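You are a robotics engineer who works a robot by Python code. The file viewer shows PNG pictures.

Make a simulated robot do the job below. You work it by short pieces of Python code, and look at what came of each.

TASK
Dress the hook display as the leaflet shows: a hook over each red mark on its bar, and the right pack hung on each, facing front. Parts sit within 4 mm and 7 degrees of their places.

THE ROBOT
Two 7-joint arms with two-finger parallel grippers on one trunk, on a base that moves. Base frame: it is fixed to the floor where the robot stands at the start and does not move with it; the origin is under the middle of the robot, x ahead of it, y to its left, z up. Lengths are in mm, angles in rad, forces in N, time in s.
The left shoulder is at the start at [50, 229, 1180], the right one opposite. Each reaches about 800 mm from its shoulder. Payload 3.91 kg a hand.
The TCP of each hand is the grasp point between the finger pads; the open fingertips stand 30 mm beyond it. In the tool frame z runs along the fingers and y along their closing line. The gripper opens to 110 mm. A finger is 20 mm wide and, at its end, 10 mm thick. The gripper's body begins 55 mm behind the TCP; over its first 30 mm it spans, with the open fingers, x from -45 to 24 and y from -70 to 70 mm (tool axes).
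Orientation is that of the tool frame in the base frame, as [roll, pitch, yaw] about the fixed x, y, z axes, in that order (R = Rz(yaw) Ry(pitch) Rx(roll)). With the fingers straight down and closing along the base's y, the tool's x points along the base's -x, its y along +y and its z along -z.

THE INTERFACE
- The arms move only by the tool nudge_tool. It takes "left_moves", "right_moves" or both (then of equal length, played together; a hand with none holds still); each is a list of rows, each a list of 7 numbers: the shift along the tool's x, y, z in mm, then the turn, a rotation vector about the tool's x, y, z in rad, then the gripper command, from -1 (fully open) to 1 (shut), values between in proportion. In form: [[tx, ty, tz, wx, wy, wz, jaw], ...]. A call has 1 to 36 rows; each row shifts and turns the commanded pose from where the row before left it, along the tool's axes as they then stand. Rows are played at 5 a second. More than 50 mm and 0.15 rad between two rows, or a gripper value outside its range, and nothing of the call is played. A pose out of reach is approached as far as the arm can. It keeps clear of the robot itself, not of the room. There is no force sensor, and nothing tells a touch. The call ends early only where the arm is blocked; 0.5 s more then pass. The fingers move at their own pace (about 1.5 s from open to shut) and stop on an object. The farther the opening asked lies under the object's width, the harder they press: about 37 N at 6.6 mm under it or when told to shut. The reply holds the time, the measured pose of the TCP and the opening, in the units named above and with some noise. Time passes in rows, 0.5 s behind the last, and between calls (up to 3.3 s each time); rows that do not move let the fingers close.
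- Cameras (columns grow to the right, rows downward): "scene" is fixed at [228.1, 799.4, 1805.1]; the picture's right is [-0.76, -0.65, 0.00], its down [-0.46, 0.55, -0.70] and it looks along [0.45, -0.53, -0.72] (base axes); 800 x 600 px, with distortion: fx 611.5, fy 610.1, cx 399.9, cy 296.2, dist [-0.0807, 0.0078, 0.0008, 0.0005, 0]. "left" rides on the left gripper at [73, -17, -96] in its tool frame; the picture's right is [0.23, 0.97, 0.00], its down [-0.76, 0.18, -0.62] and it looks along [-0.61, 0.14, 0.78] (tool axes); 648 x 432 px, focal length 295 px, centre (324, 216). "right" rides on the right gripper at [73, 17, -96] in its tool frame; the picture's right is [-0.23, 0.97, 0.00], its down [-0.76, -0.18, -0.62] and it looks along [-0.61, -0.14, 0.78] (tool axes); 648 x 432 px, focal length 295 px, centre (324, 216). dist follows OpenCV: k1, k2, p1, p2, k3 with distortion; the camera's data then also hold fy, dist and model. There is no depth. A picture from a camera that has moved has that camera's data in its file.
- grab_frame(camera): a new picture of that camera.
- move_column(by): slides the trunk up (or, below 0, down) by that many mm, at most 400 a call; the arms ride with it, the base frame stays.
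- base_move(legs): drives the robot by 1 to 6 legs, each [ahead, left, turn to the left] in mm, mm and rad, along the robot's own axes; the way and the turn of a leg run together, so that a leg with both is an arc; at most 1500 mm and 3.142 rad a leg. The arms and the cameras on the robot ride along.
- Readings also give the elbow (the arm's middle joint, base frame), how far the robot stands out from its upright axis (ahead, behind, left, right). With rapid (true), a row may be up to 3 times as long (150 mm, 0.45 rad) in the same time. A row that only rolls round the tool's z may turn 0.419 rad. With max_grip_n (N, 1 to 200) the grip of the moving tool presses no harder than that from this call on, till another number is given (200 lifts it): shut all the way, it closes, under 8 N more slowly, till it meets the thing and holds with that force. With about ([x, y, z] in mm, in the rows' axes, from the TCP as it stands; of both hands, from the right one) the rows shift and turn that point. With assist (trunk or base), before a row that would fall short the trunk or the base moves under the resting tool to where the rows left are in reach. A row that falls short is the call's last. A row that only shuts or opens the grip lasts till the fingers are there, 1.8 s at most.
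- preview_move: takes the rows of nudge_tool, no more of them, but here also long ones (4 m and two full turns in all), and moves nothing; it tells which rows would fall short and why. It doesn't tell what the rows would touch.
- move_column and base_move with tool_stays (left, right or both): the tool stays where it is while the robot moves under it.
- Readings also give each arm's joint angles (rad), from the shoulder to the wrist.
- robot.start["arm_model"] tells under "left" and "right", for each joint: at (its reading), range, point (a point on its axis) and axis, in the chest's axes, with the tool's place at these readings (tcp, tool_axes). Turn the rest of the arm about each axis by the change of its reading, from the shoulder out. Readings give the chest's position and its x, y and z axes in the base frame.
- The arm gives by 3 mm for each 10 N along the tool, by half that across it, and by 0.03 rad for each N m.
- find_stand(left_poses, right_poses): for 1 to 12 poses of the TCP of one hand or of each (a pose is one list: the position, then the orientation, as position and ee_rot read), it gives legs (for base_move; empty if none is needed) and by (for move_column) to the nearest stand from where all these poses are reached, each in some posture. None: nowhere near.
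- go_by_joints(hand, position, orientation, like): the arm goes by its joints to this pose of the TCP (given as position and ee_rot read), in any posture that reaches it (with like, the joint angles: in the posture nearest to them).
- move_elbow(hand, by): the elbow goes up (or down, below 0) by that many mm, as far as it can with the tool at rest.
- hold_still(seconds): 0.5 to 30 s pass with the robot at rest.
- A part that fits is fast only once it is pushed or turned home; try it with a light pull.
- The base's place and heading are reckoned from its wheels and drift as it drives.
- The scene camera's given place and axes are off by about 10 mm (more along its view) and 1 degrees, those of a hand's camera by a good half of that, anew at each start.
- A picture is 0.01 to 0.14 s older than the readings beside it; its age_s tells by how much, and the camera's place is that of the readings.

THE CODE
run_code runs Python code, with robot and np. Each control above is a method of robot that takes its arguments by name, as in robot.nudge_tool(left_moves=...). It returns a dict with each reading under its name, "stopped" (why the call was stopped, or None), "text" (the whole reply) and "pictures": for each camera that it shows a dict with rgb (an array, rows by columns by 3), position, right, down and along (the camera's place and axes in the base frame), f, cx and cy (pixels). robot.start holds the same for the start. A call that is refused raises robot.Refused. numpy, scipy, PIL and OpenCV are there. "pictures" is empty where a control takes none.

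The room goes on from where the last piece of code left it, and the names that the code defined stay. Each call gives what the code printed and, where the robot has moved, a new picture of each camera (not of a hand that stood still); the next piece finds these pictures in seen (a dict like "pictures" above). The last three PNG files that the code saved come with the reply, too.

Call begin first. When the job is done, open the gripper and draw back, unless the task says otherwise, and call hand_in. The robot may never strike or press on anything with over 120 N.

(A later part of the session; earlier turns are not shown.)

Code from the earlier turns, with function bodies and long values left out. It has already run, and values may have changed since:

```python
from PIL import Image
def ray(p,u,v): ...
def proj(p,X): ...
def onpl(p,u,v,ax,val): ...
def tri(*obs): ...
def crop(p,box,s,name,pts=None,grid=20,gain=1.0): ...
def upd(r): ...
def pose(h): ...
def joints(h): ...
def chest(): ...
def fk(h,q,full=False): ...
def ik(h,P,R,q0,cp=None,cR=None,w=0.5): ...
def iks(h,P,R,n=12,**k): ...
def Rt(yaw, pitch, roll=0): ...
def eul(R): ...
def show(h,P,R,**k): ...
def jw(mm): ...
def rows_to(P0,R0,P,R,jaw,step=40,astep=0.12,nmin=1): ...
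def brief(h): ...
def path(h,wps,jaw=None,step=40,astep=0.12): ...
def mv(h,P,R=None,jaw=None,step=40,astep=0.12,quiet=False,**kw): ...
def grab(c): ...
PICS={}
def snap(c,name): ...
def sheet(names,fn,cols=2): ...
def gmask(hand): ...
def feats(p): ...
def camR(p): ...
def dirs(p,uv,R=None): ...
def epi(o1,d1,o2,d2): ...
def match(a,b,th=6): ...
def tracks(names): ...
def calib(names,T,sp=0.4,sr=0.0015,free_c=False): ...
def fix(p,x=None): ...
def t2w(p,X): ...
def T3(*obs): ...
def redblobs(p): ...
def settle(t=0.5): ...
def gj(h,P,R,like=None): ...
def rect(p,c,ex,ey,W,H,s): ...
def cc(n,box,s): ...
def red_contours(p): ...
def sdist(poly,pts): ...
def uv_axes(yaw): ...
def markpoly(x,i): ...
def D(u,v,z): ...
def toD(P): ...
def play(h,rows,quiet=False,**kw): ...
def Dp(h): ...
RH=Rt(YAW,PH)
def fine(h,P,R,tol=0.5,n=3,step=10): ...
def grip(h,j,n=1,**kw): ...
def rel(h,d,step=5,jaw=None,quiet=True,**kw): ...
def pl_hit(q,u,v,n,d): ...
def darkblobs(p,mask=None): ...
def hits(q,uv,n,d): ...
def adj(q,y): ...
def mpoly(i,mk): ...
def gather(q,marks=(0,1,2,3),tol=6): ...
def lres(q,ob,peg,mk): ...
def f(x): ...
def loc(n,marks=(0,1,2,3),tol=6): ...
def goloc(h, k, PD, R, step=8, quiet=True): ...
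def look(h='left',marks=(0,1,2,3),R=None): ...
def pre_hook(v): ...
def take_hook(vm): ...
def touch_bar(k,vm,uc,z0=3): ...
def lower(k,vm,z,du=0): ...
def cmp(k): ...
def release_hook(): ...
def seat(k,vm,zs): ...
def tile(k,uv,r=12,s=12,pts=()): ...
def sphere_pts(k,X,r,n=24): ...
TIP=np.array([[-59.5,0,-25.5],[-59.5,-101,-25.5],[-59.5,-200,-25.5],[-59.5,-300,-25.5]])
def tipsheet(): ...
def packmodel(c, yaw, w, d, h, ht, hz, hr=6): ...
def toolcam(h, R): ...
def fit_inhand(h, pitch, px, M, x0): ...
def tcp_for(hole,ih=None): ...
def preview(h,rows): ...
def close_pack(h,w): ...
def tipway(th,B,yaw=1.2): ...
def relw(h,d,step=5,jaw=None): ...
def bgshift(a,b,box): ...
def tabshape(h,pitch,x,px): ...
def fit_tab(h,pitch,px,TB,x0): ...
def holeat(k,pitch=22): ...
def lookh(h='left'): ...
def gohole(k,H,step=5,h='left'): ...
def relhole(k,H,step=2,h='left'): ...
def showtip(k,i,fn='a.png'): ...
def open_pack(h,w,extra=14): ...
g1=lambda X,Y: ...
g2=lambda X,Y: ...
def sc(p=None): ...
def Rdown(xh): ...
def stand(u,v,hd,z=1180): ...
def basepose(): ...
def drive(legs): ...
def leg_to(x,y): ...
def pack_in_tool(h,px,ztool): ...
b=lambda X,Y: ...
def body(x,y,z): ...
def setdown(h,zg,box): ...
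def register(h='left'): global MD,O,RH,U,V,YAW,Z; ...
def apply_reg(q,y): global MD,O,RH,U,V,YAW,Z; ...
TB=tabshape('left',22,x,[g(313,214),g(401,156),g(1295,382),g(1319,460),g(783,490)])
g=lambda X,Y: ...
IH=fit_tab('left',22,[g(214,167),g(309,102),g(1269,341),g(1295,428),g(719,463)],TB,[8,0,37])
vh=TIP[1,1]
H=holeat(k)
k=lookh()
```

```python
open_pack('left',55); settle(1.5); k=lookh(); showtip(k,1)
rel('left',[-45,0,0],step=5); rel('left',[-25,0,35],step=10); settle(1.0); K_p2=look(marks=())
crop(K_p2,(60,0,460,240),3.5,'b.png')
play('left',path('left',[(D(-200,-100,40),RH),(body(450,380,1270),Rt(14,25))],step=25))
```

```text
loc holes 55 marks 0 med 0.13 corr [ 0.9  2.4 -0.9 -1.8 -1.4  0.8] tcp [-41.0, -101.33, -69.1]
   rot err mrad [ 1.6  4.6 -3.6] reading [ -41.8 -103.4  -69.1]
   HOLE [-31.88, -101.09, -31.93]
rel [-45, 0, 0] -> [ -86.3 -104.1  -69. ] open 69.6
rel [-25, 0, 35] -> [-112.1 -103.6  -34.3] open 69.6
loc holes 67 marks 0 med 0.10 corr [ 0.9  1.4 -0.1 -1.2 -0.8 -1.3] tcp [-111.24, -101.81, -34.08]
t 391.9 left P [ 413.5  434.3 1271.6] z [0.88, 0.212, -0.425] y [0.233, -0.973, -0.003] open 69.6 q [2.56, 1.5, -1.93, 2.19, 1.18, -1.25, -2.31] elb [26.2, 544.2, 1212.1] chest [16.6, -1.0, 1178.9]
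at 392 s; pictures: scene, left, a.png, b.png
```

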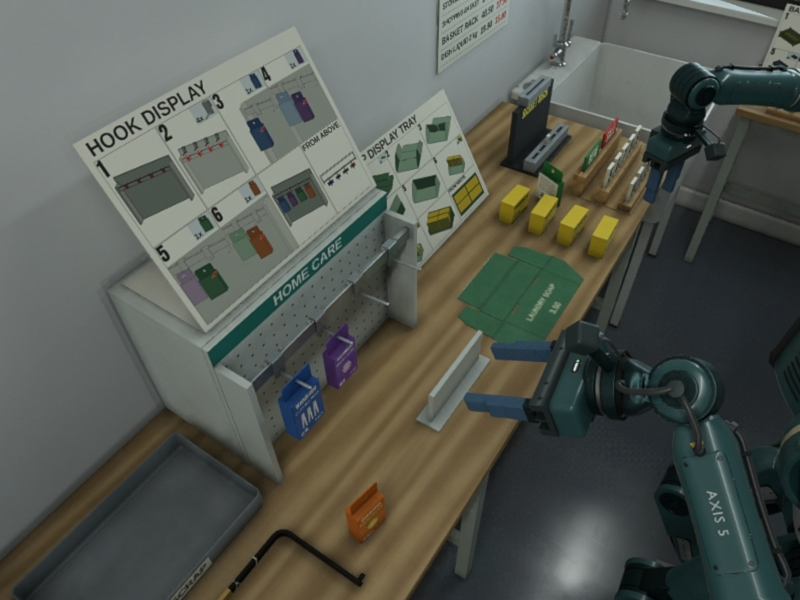

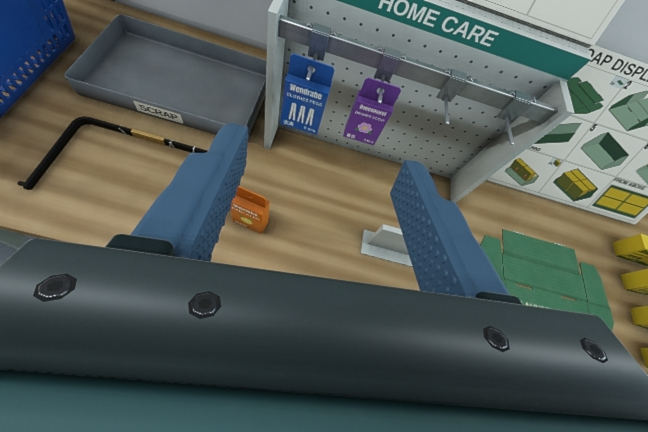

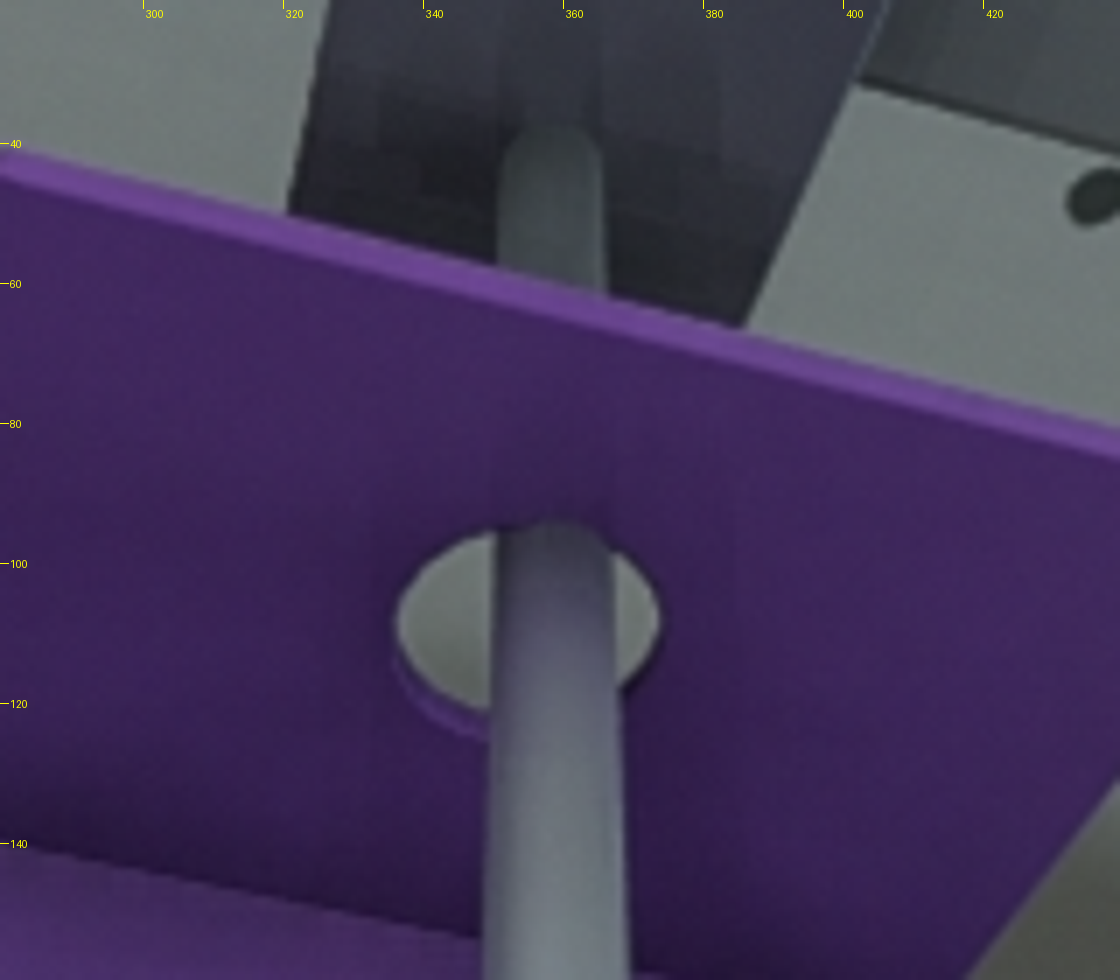

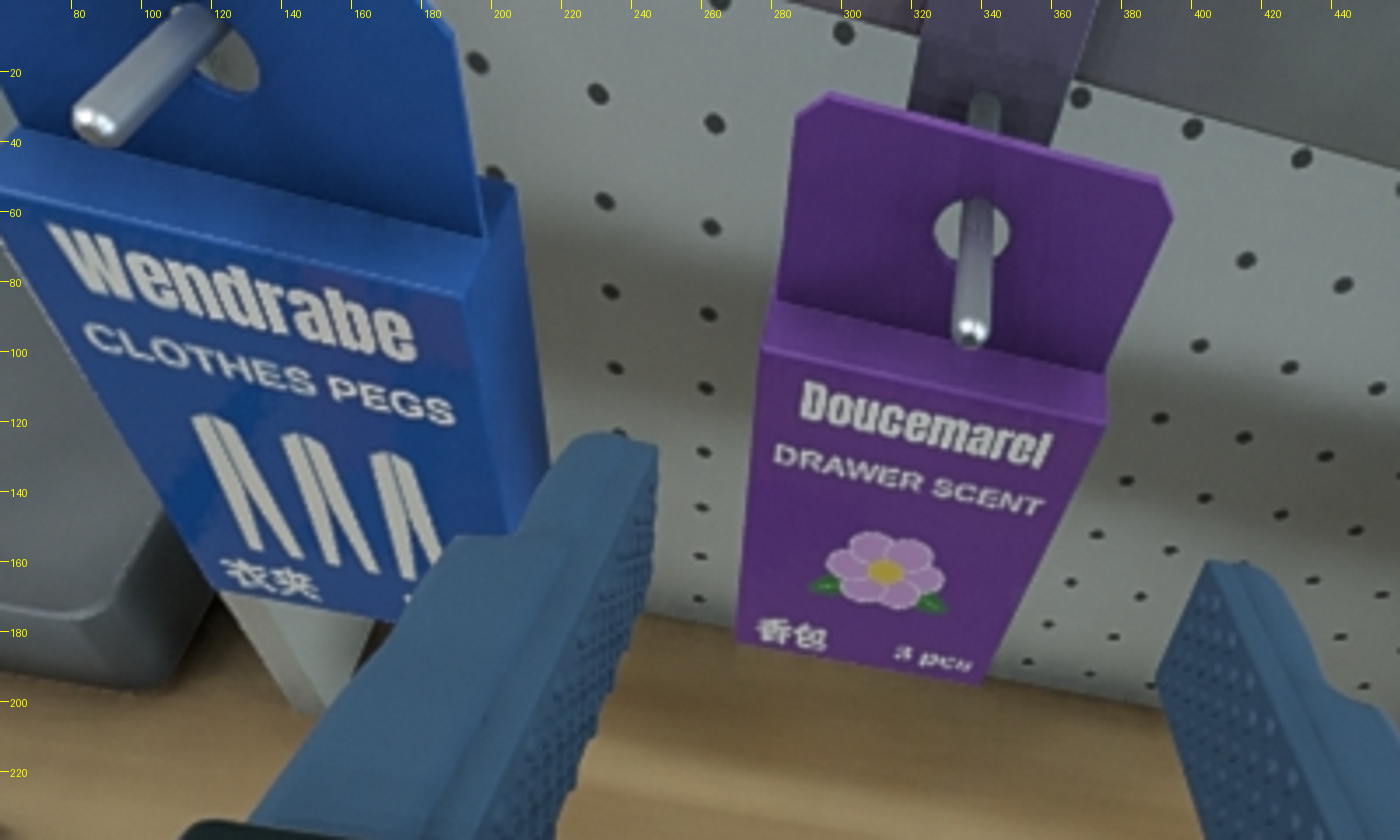

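```python
drive([leg_to(205,-200)])
RG=Rdown(167)
mv('right',[700,-400,1110],RG,step=20); settle(); p=snap('right','Q11')
mv('right',[745,-402,1040],RG,step=15); settle(); p2=snap('right','Q12')
GR=dict(c=[787,-409,850],yaw=77,w=69,d=23,h=78,ht=110,hz=96,hr=5.5)
crop(p,(150,20,490,290),4,'a.png',pts=proj(fix(p),packmodel(**GR)));crop(p2,(150,20,490,290),4,'b.png',pts=proj(fix(p2),packmodel(**GR)))
```

```text
['time_s: 394.7', 'left_position: [601.8, 235.4, 1271.4]', 'left_opening: 69.6', 'left_elbow: [218.3, 344.3, 1213.9]', 'right_position: [662.1, -393.6, 1168.0]', 'right_opening: 47.2', 'right_elbow: [476.5, -626.8, 1311.8]', 'trunk travel left (down, up): [-400.0, 103.0]', 'robot x, y, heading: [198.8, -197.0, 0.124]', 'stands out: [486.0, 295.0, 600.0, 527.0]', 'chest position: [202.9, -199.5, 1179.0]', 'chest axes: [[0.992, 0.1264, -0.0002], [-0.1264, 0.992, 0.0003], [0.0003, -0.0002, 1.0]]']
base [202.9, -199.5, 0.127]
t 395.9 right P [ 700.3 -400.2 1110.2] z [-0.001, 0.004, -1.0] y [0.226, 0.974, 0.004] open 47.2 q [2.13, 0.87, -1.96, 1.69, 1.93, -1.59, 1.11] elb [494.8, -619.6, 1285.6] chest [202.9, -199.5, 1179.0]
t 398.0 right P [ 746.2 -402.  1039.5] z [-0.001, -0.004, -1.0] y [0.228, 0.974, -0.005] open 47.2 q [1.98, 0.79, -2.01, 1.54, 1.86, -1.44, 1.02] elb [522.6, -599.1, 1263.9] chest [203.6, -200.4, 1178.9]
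at 399 s; pictures: scene, right, left, a.png, b.png
```

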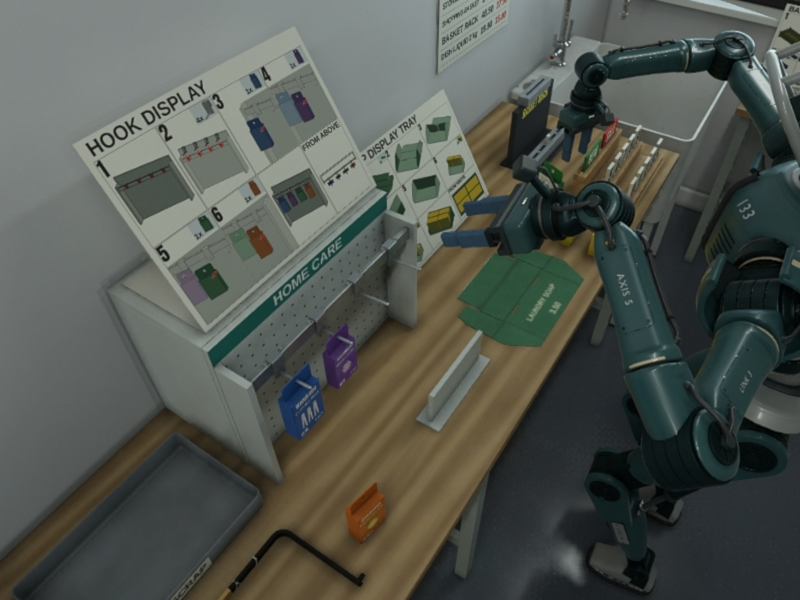

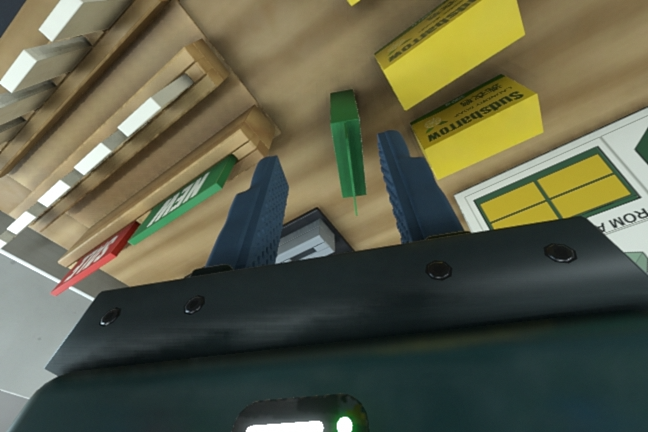

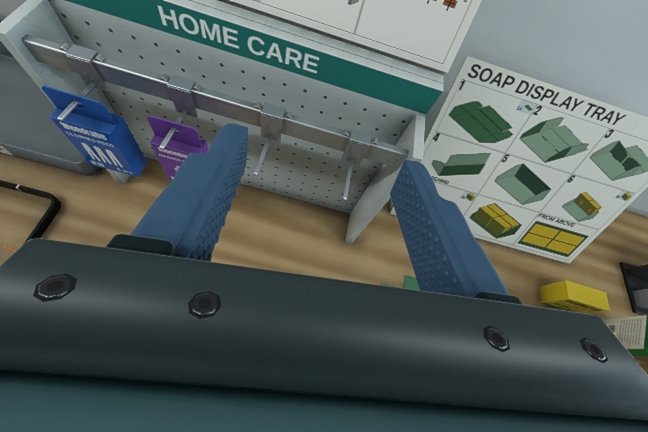

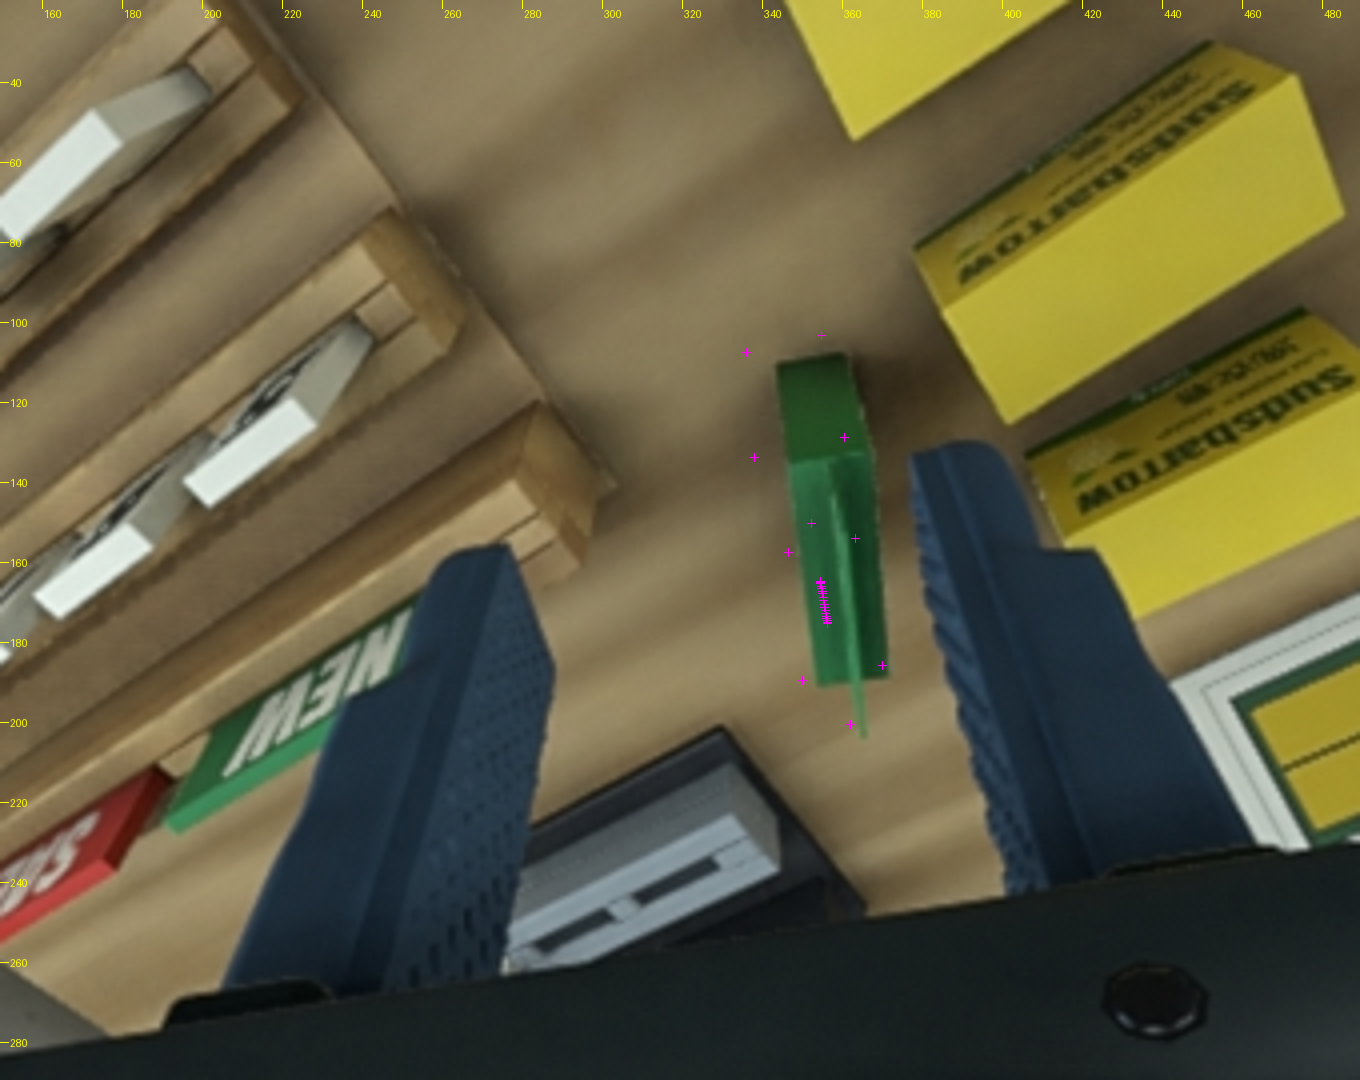

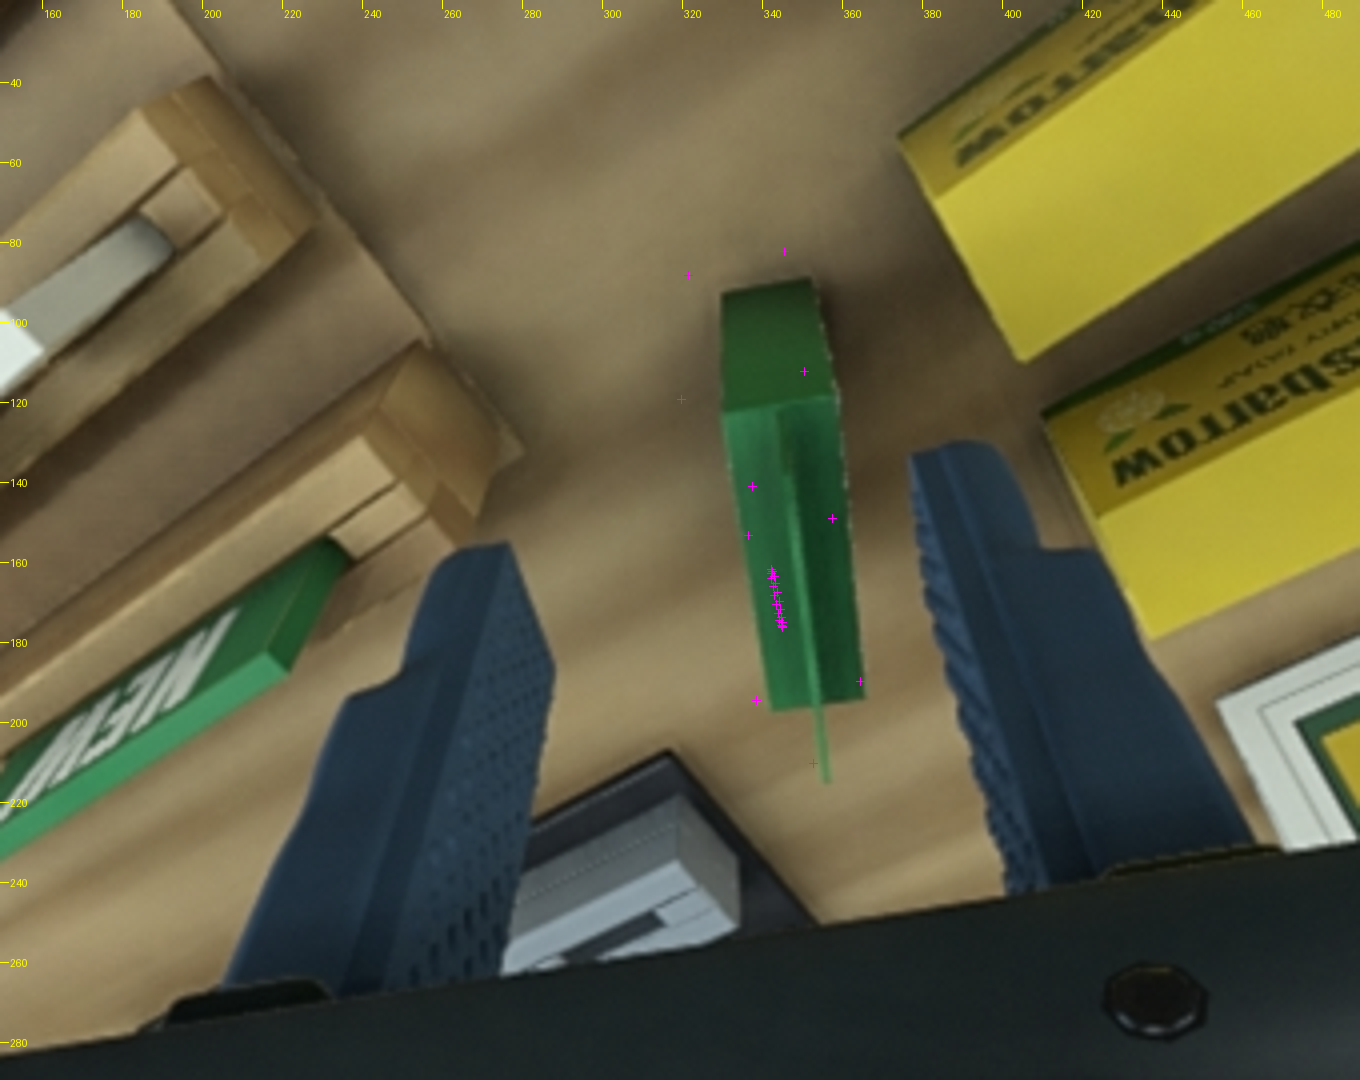

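```python
import inspect
a=cc('Q11',(150,20),4);b=cc('Q12',(150,20),4)
A=[(789,461),(866,452),(887,677),(816,687)];B=[(723,411),(837,395),(866,697),(772,711)]
for x,y in zip(A,B):
    print(T3(a(*x),b(*y)))
for x,y in zip([(777,365),(848,352)],[(722,293),(811,278)]):
    print('bot',T3(a(*x),b(*y)), onpl(fix('Q12'),*b(*y)[1:],2,850))
for y in B: print(onpl(fix('Q12'),*b(*y)[1:],2,928))
crop(PICS['Q12'],(150,20,500,300),4,'a.png')
Image.fromarray(PICS['Q12']['rgb']).resize((1296,864)).save('b.png')
print(pose('right'))
```

```text
(array([ 753.9, -405. ,  932.8]), array([0.7, 0.7]))
(array([ 768.1, -387.5,  913.8]), array([0.1, 0.1]))
(array([ 823.6, -405.2,  933.7]), array([0., 0.]))
(array([ 815. , -423.4,  938.4]), array([0.1, 0.1]))
bot (array([ 753.8, -404.8,  864. ]), array([0.7, 0.7])) [ 757.8 -407.1  850. ]
bot (array([ 760.7, -385.2,  860.8]), array([1.1, 1.1])) [ 764.  -386.9  850. ]
[ 756.1 -406.4  928. ]
[ 762.6 -386.4  928. ]
[ 827.6 -406.1  928. ]
[ 822.  -426.1  928. ]
(array([ 745.8, -401.8, 1039.8]), array([[-1. ,  0.2,  0. ],
       [ 0.2,  1. , -0. ],
       [-0. , -0. , -1. ]]))
at 399 s; pictures: a.png, b.png
```

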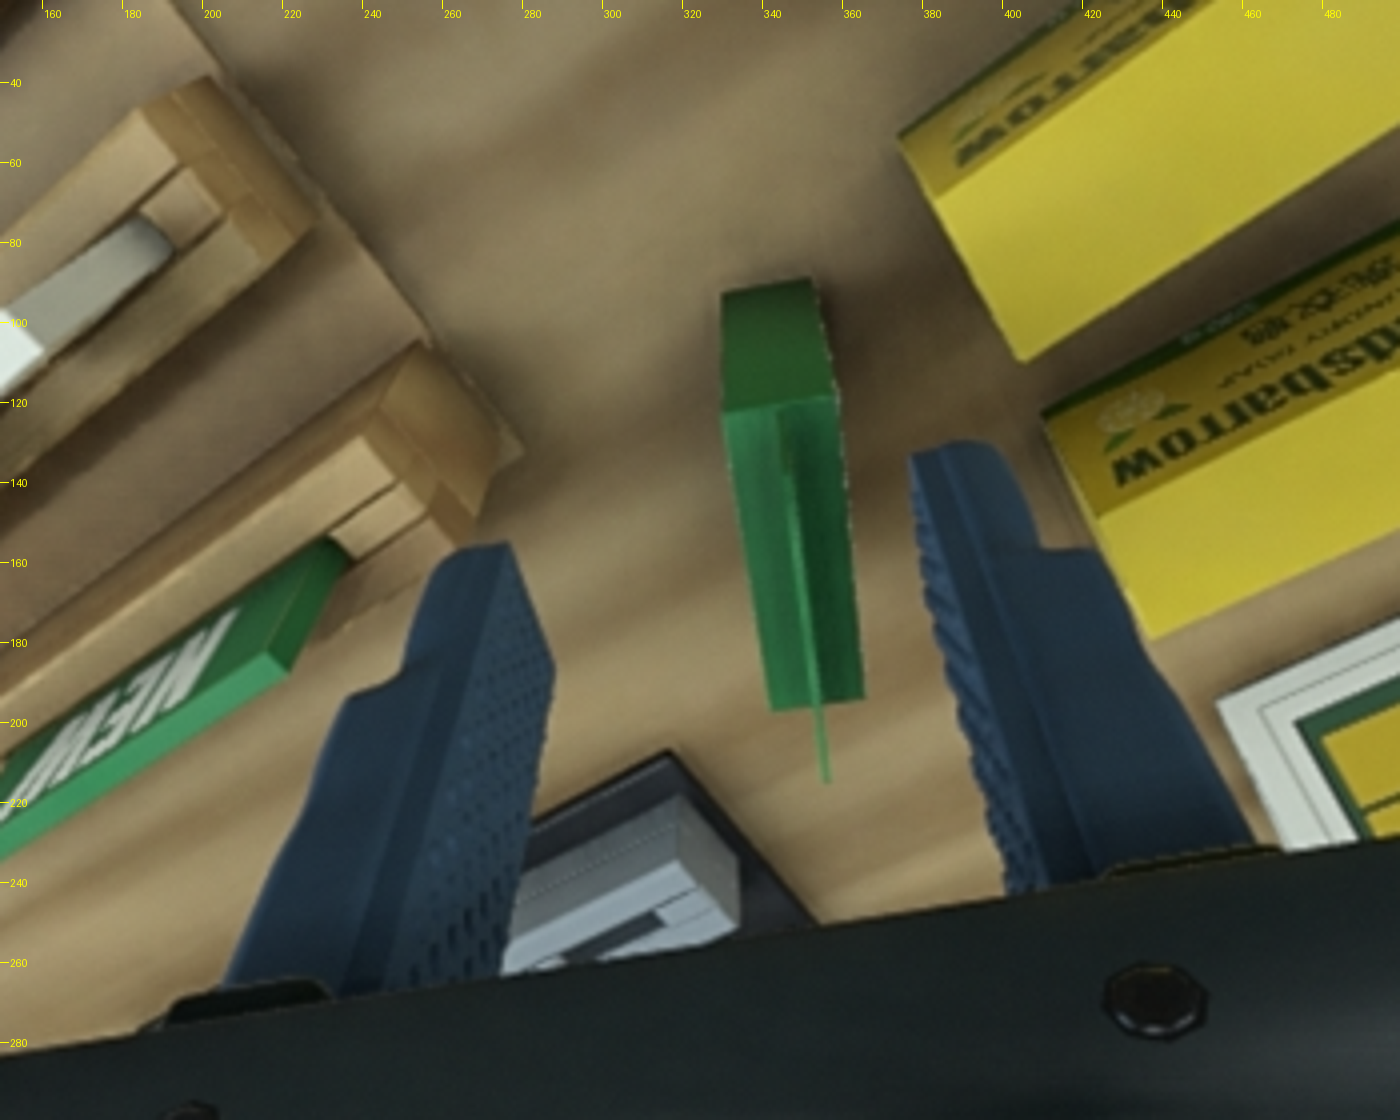

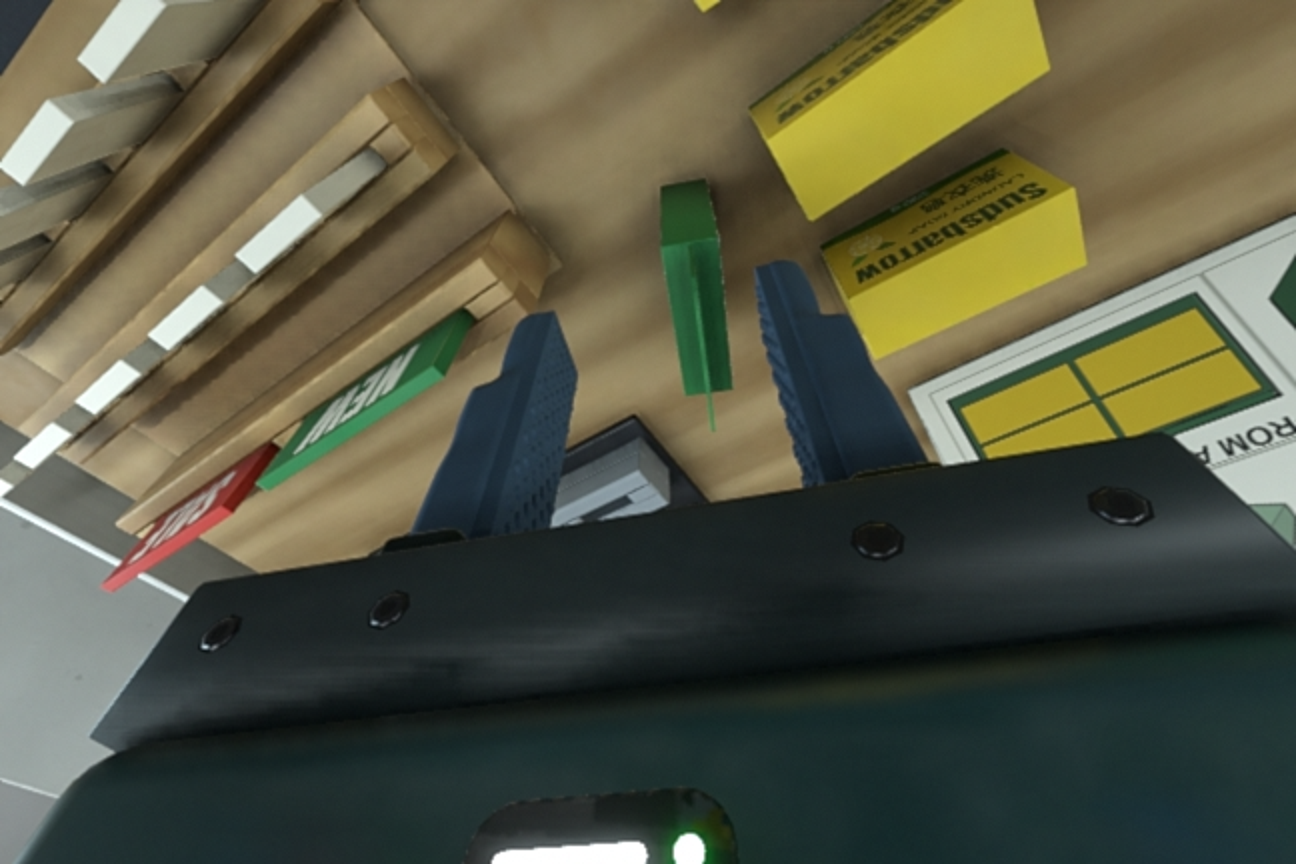

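```python
T=np.array([onpl(fix('Q12'),*b(*y)[1:],2,924) for y in B]);print(T)
C=T.mean(0);ax=(T[2]+T[3]-T[0]-T[1])/2;ang=np.degrees(np.arctan2(ax[1],ax[0]));print(C,ang,np.linalg.norm(ax))
Rg=Rdown(180+ang)
for y in [(1098,517),(1152,638),(933,200),(1023,361)]:
    X=onpl(fix('Q12'),*b(*y)[1:],2,909);print(X,Rg.T@(X-C))
GR=dict(c=[C[0],C[1],850],yaw=90+ang,w=69,d=21.5,h=74,ht=106,hz=92)
rows=path('right',[([C[0],C[1],1010],Rg),([C[0],C[1],935],Rg)],None,40,0.12)
preview('right',rows)
mv('right',[C[0],C[1],1005],Rg,step=20)
p=snap('right','G1')
crop(fix('G1'),(180,20,480,300),4,'a.png',pts=proj(fix('G1'),packmodel(**GR)))
```

```text
[[ 757.5 -407.1  924. ]
 [ 764.1 -386.7  924. ]
 [ 830.4 -406.7  924. ]
 [ 824.7 -427.1  924. ]]
[ 794.2 -406.9  924. ] -16.707678115417597 69.63512366835013
[ 818.8 -348.   909. ] [-6.7 63.5 15. ]
[ 853.9 -344.6  909. ] [-39.3  76.9  15. ]
[ 744.4 -358.8  909. ] [61.5 31.8 15. ]
[ 779.7 -352.6  909. ] [29.5 47.8 15. ]
every row is in reach
t 399.6 right P [ 793.3 -406.  1004.6] z [-0.006, -0.003, -1.0] y [0.279, 0.96, -0.005] open 47.2 q [1.86, 0.68, -2.02, 1.29, 1.86, -1.39, 0.94] elb [546.6, -571.4, 1245.1] chest [204.4, -200.2, 1181.4]
at 400 s; pictures: scene, right, a.png
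```

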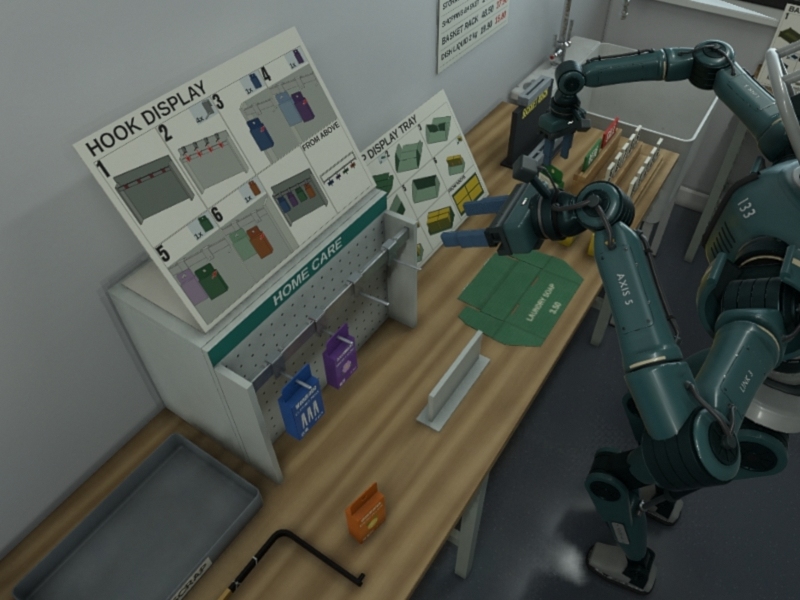

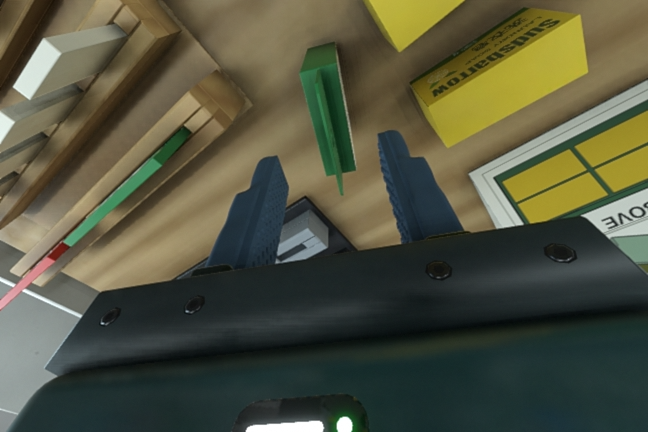

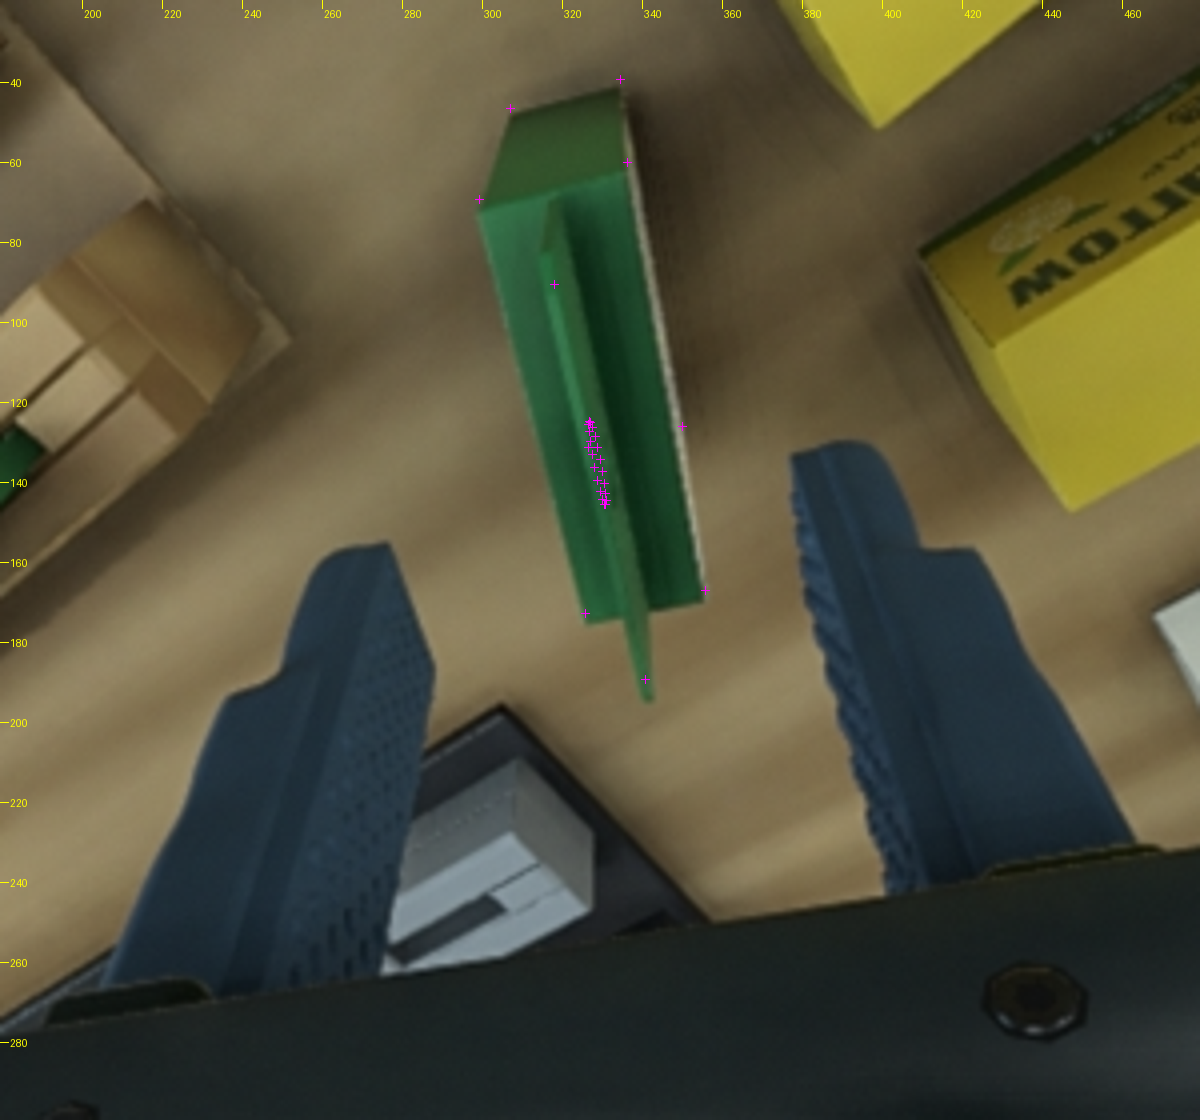

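```python
mv('right',[C[0]+1,C[1]-0.3,965],Rg,step=15)
mv('right',[C[0]+1,C[1]-0.3,935],Rg,step=10)
p=snap('right','G2')
crop(fix('G2'),(180,20,480,300),4,'a.png',pts=proj(fix('G2'),packmodel(**GR)))
```

```text
t 400.5 right P [ 795.1 -408.7  965.2] z [0.002, 0.001, -1.0] y [0.288, 0.957, 0.002] open 47.2 q [1.78, 0.69, -2.02, 1.28, 1.83, -1.32, 0.95] elb [551.6, -570.2, 1226.0] chest [204.7, -200.3, 1181.3]
t 401.6 right P [ 796.1 -406.2  936.2] z [0.002, 0.001, -1.0] y [0.288, 0.957, 0.002] open 47.2 q [1.74, 0.66, -2.06, 1.26, 1.83, -1.25, 0.94] elb [556.3, -565.5, 1216.4] chest [203.5, -200.0, 1179.0]
at 402 s; pictures: scene, right, a.png
```

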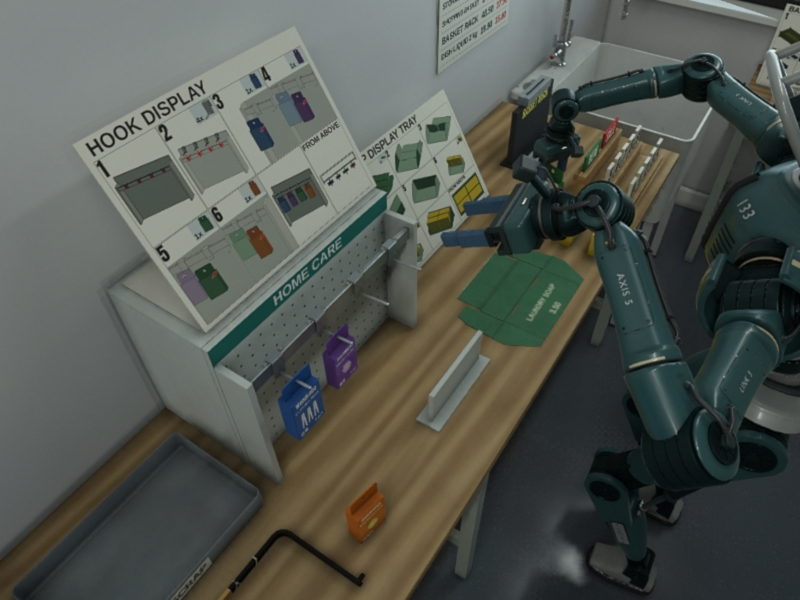

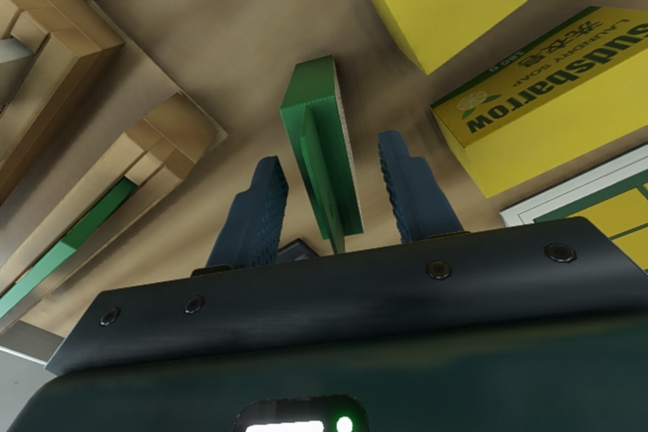

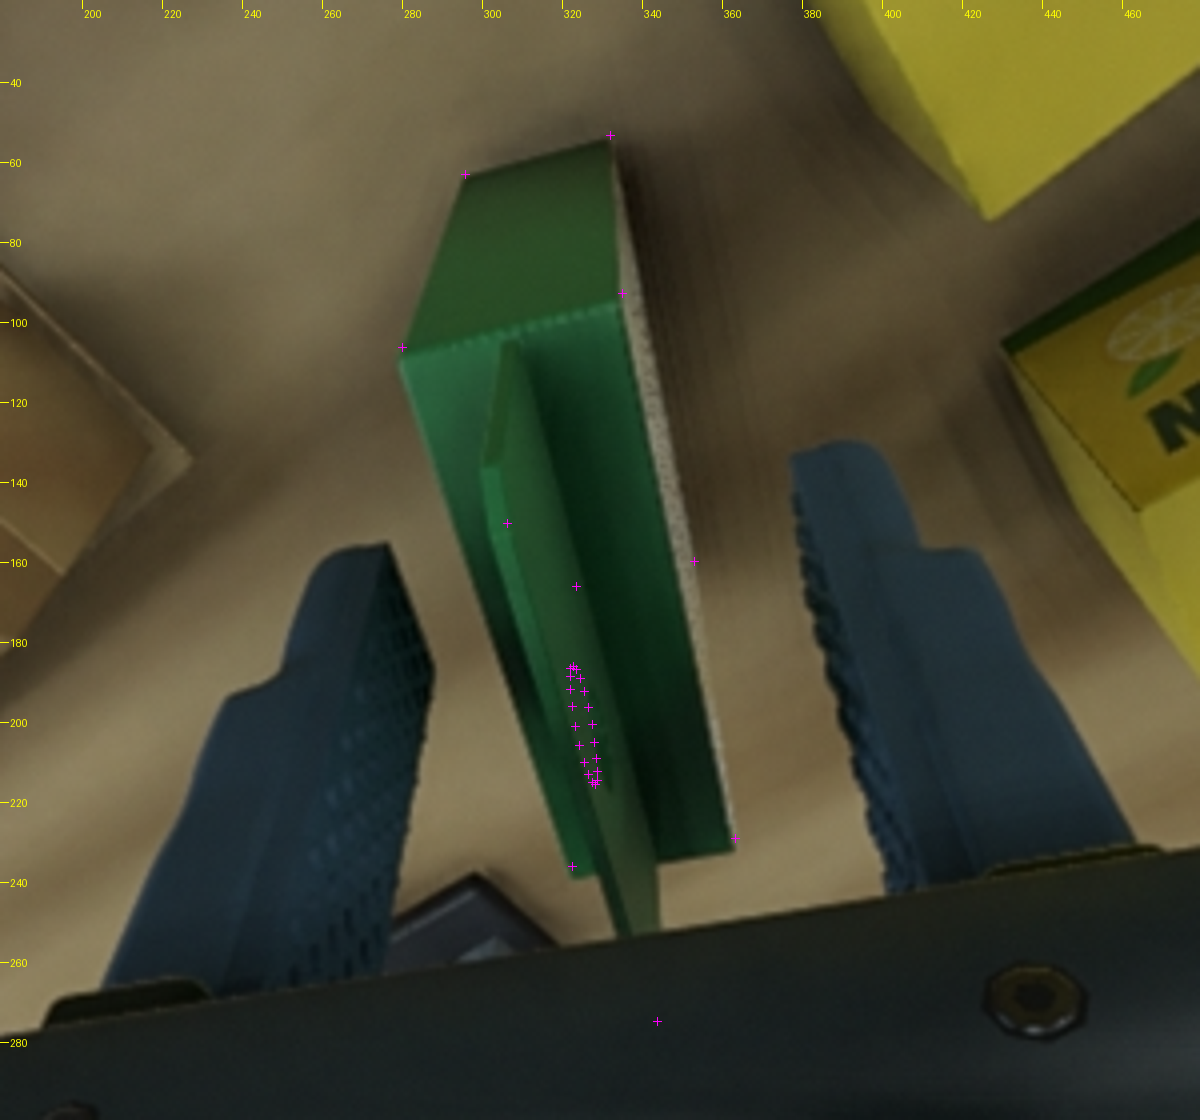

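```python
c=cc('G2',(180,20),4)
px=[c(*x)[1:] for x in [(400,360),(620,303),(735,850),(573,879)]]
print(pack_in_tool('right',px,11))
px2=[c(*x)[1:] for x in [(465,177),(611,138)]]
print(pack_in_tool('right',px2,85))
```

```text
[[ 36.  -12.   11. ]
 [ 36.3   9.4  11. ]
 [-33.    9.7  11. ]
 [-33.3 -11.7  11. ]]
[[ 36.6 -11.8  85. ]
 [ 36.7   9.7  85. ]]
at 402 s; pictures: none, as the robot has not moved
```

```python
relw('right',Rg@np.array([1.3,-1.1,0]),step=2)
close_pack('right',21.5)
ZG=np.mean([ (settle(0.5),pose('right')[0][2])[1] for i in range(2)]);print('ZG',ZG)
p=snap('right','G3')
relw('right',[0,0,20],step=6)
p=snap('right','G4')
sheet([PICS['G3'],PICS['G4']],'a.png') if False else None
im=np.hstack([PICS['G3']['rgb'][:300,180:480],PICS['G4']['rgb'][:300,180:480]]);Image.fromarray(im).resize((1500,750)).save('a.png')
```

```text
relw [-1.6 -0.7  0. ] -> [ 794.5 -406.2  936.1] open 47.2 q7 0.949
t 405.4 right P [ 794.5 -406.2  936.1] z [0.002, 0.001, -1.0] y [0.288, 0.957, 0.002] open 19.8 q [1.75, 0.67, -2.06, 1.27, 1.82, -1.25, 0.95] elb [554.2, -564.2, 1213.5] chest [203.5, -199.9, 1178.9]
ZG 936.1
relw [0, 0, 20] -> [ 794.2 -406.4  955. ] open 19.8 q7 0.951
at 408 s; pictures: scene, right, a.png
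```

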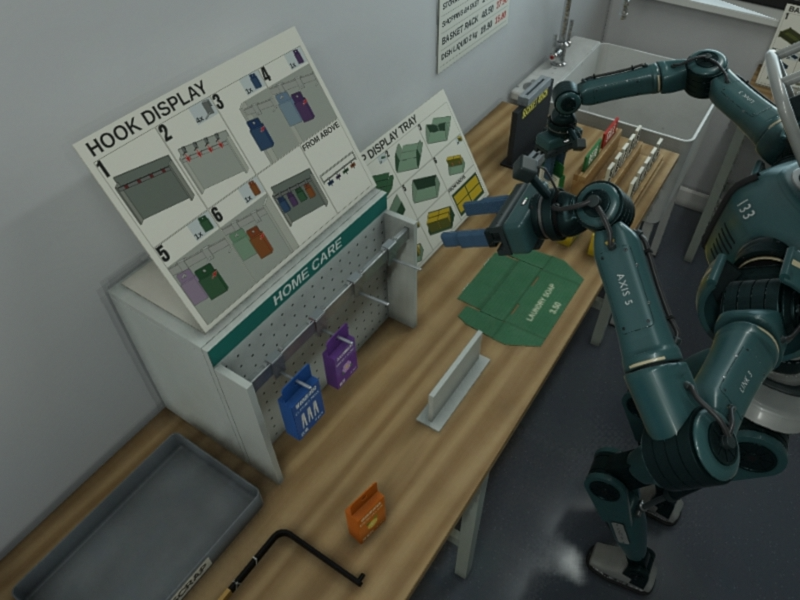

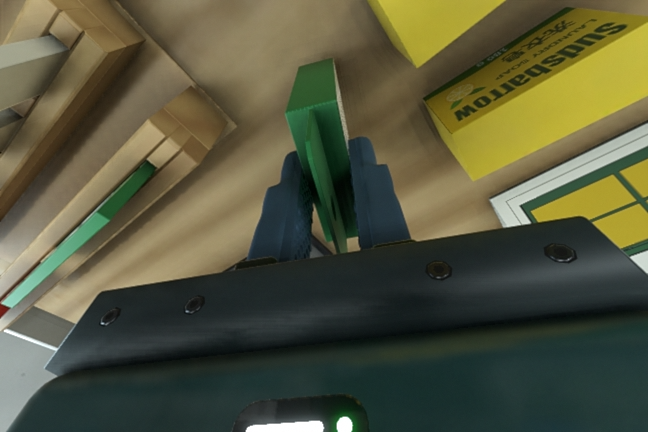

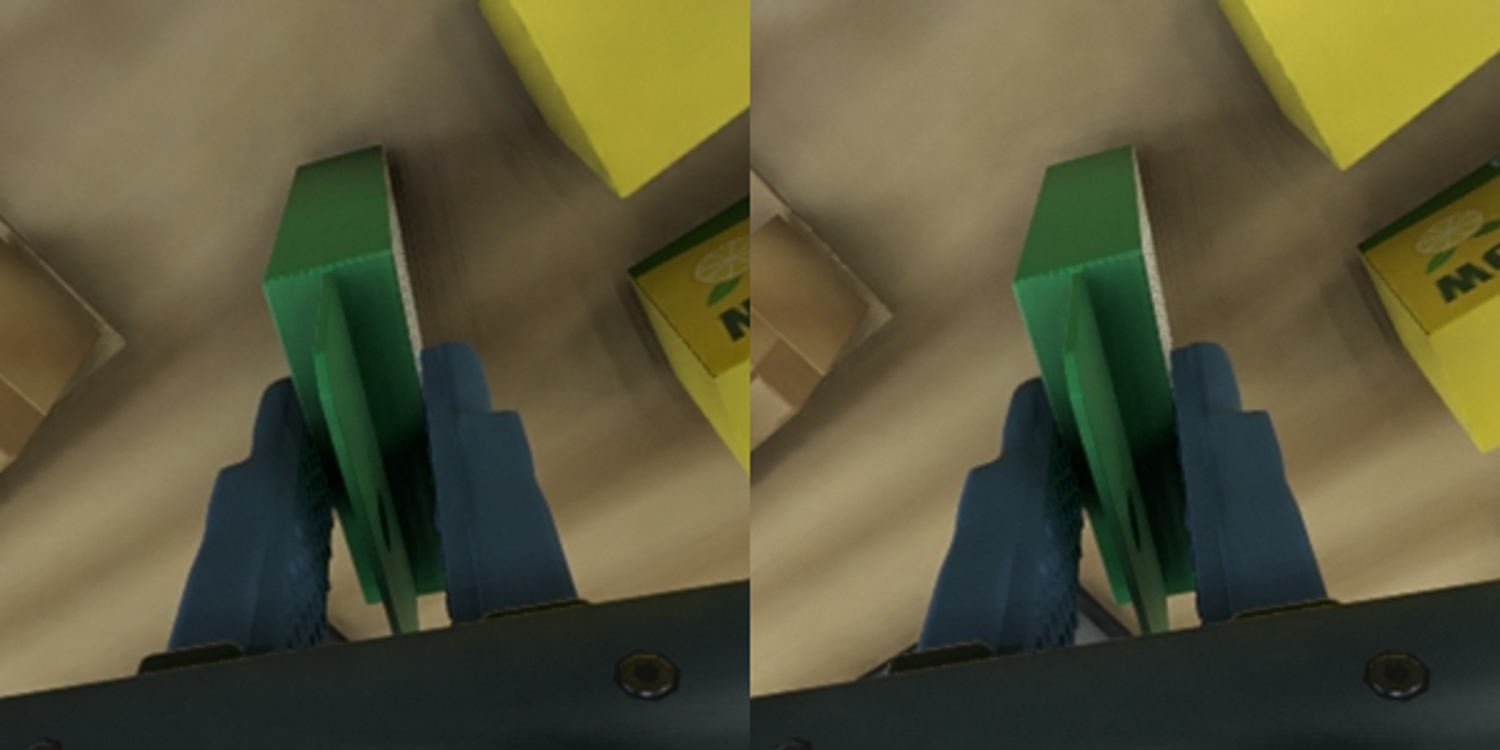

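```python
hd=np.degrees(basepose()[2]);print(hd,basepose(),toD([*basepose()[:2],0]))
P,R=pose('right')
rows=path('right',[([P[0],P[1],1050],Rg),(body(547,17,1050),Rdown(hd+90))],None,20,0.07)
print(len(rows));preview('right',rows)
```

```text
7.267145122832401 (np.float64(203.4), np.float64(-200.0), np.float64(0.12683560961367316)) [ -623.9  -644.4 -1118.9]
22
every row is in reach
at 408 s; pictures: scene
```

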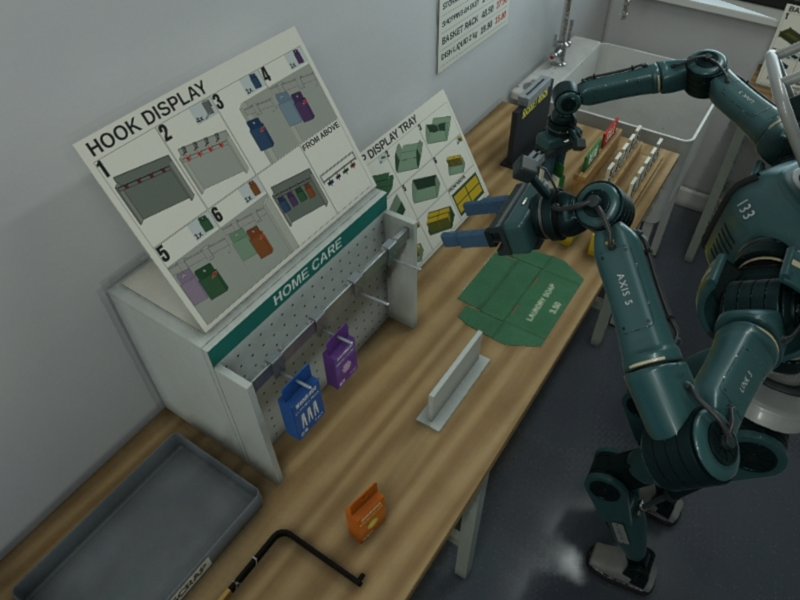

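```python
play('right',rows)
p=snap('right','G5')
print(toD(pose('right')[0]),toD(pose('left')[0]),toD([39,329,0]))
```

```text
t 412.6 right P [ 743.4 -113.3 1049.8] z [0.008, 0.002, -1.0] y [0.992, 0.129, 0.009] open 19.4 q [1.9, -0.02, -1.99, 0.99, 2.08, -1.42, 2.47] elb [571.0, -358.4, 1271.8] chest [204.4, -199.7, 1179.4]
[ -77.3 -626.8  -69.1] [-173.6 -263.1  152.6] [ -719.9   -98.8 -1118.9]
at 413 s; pictures: scene, right
```

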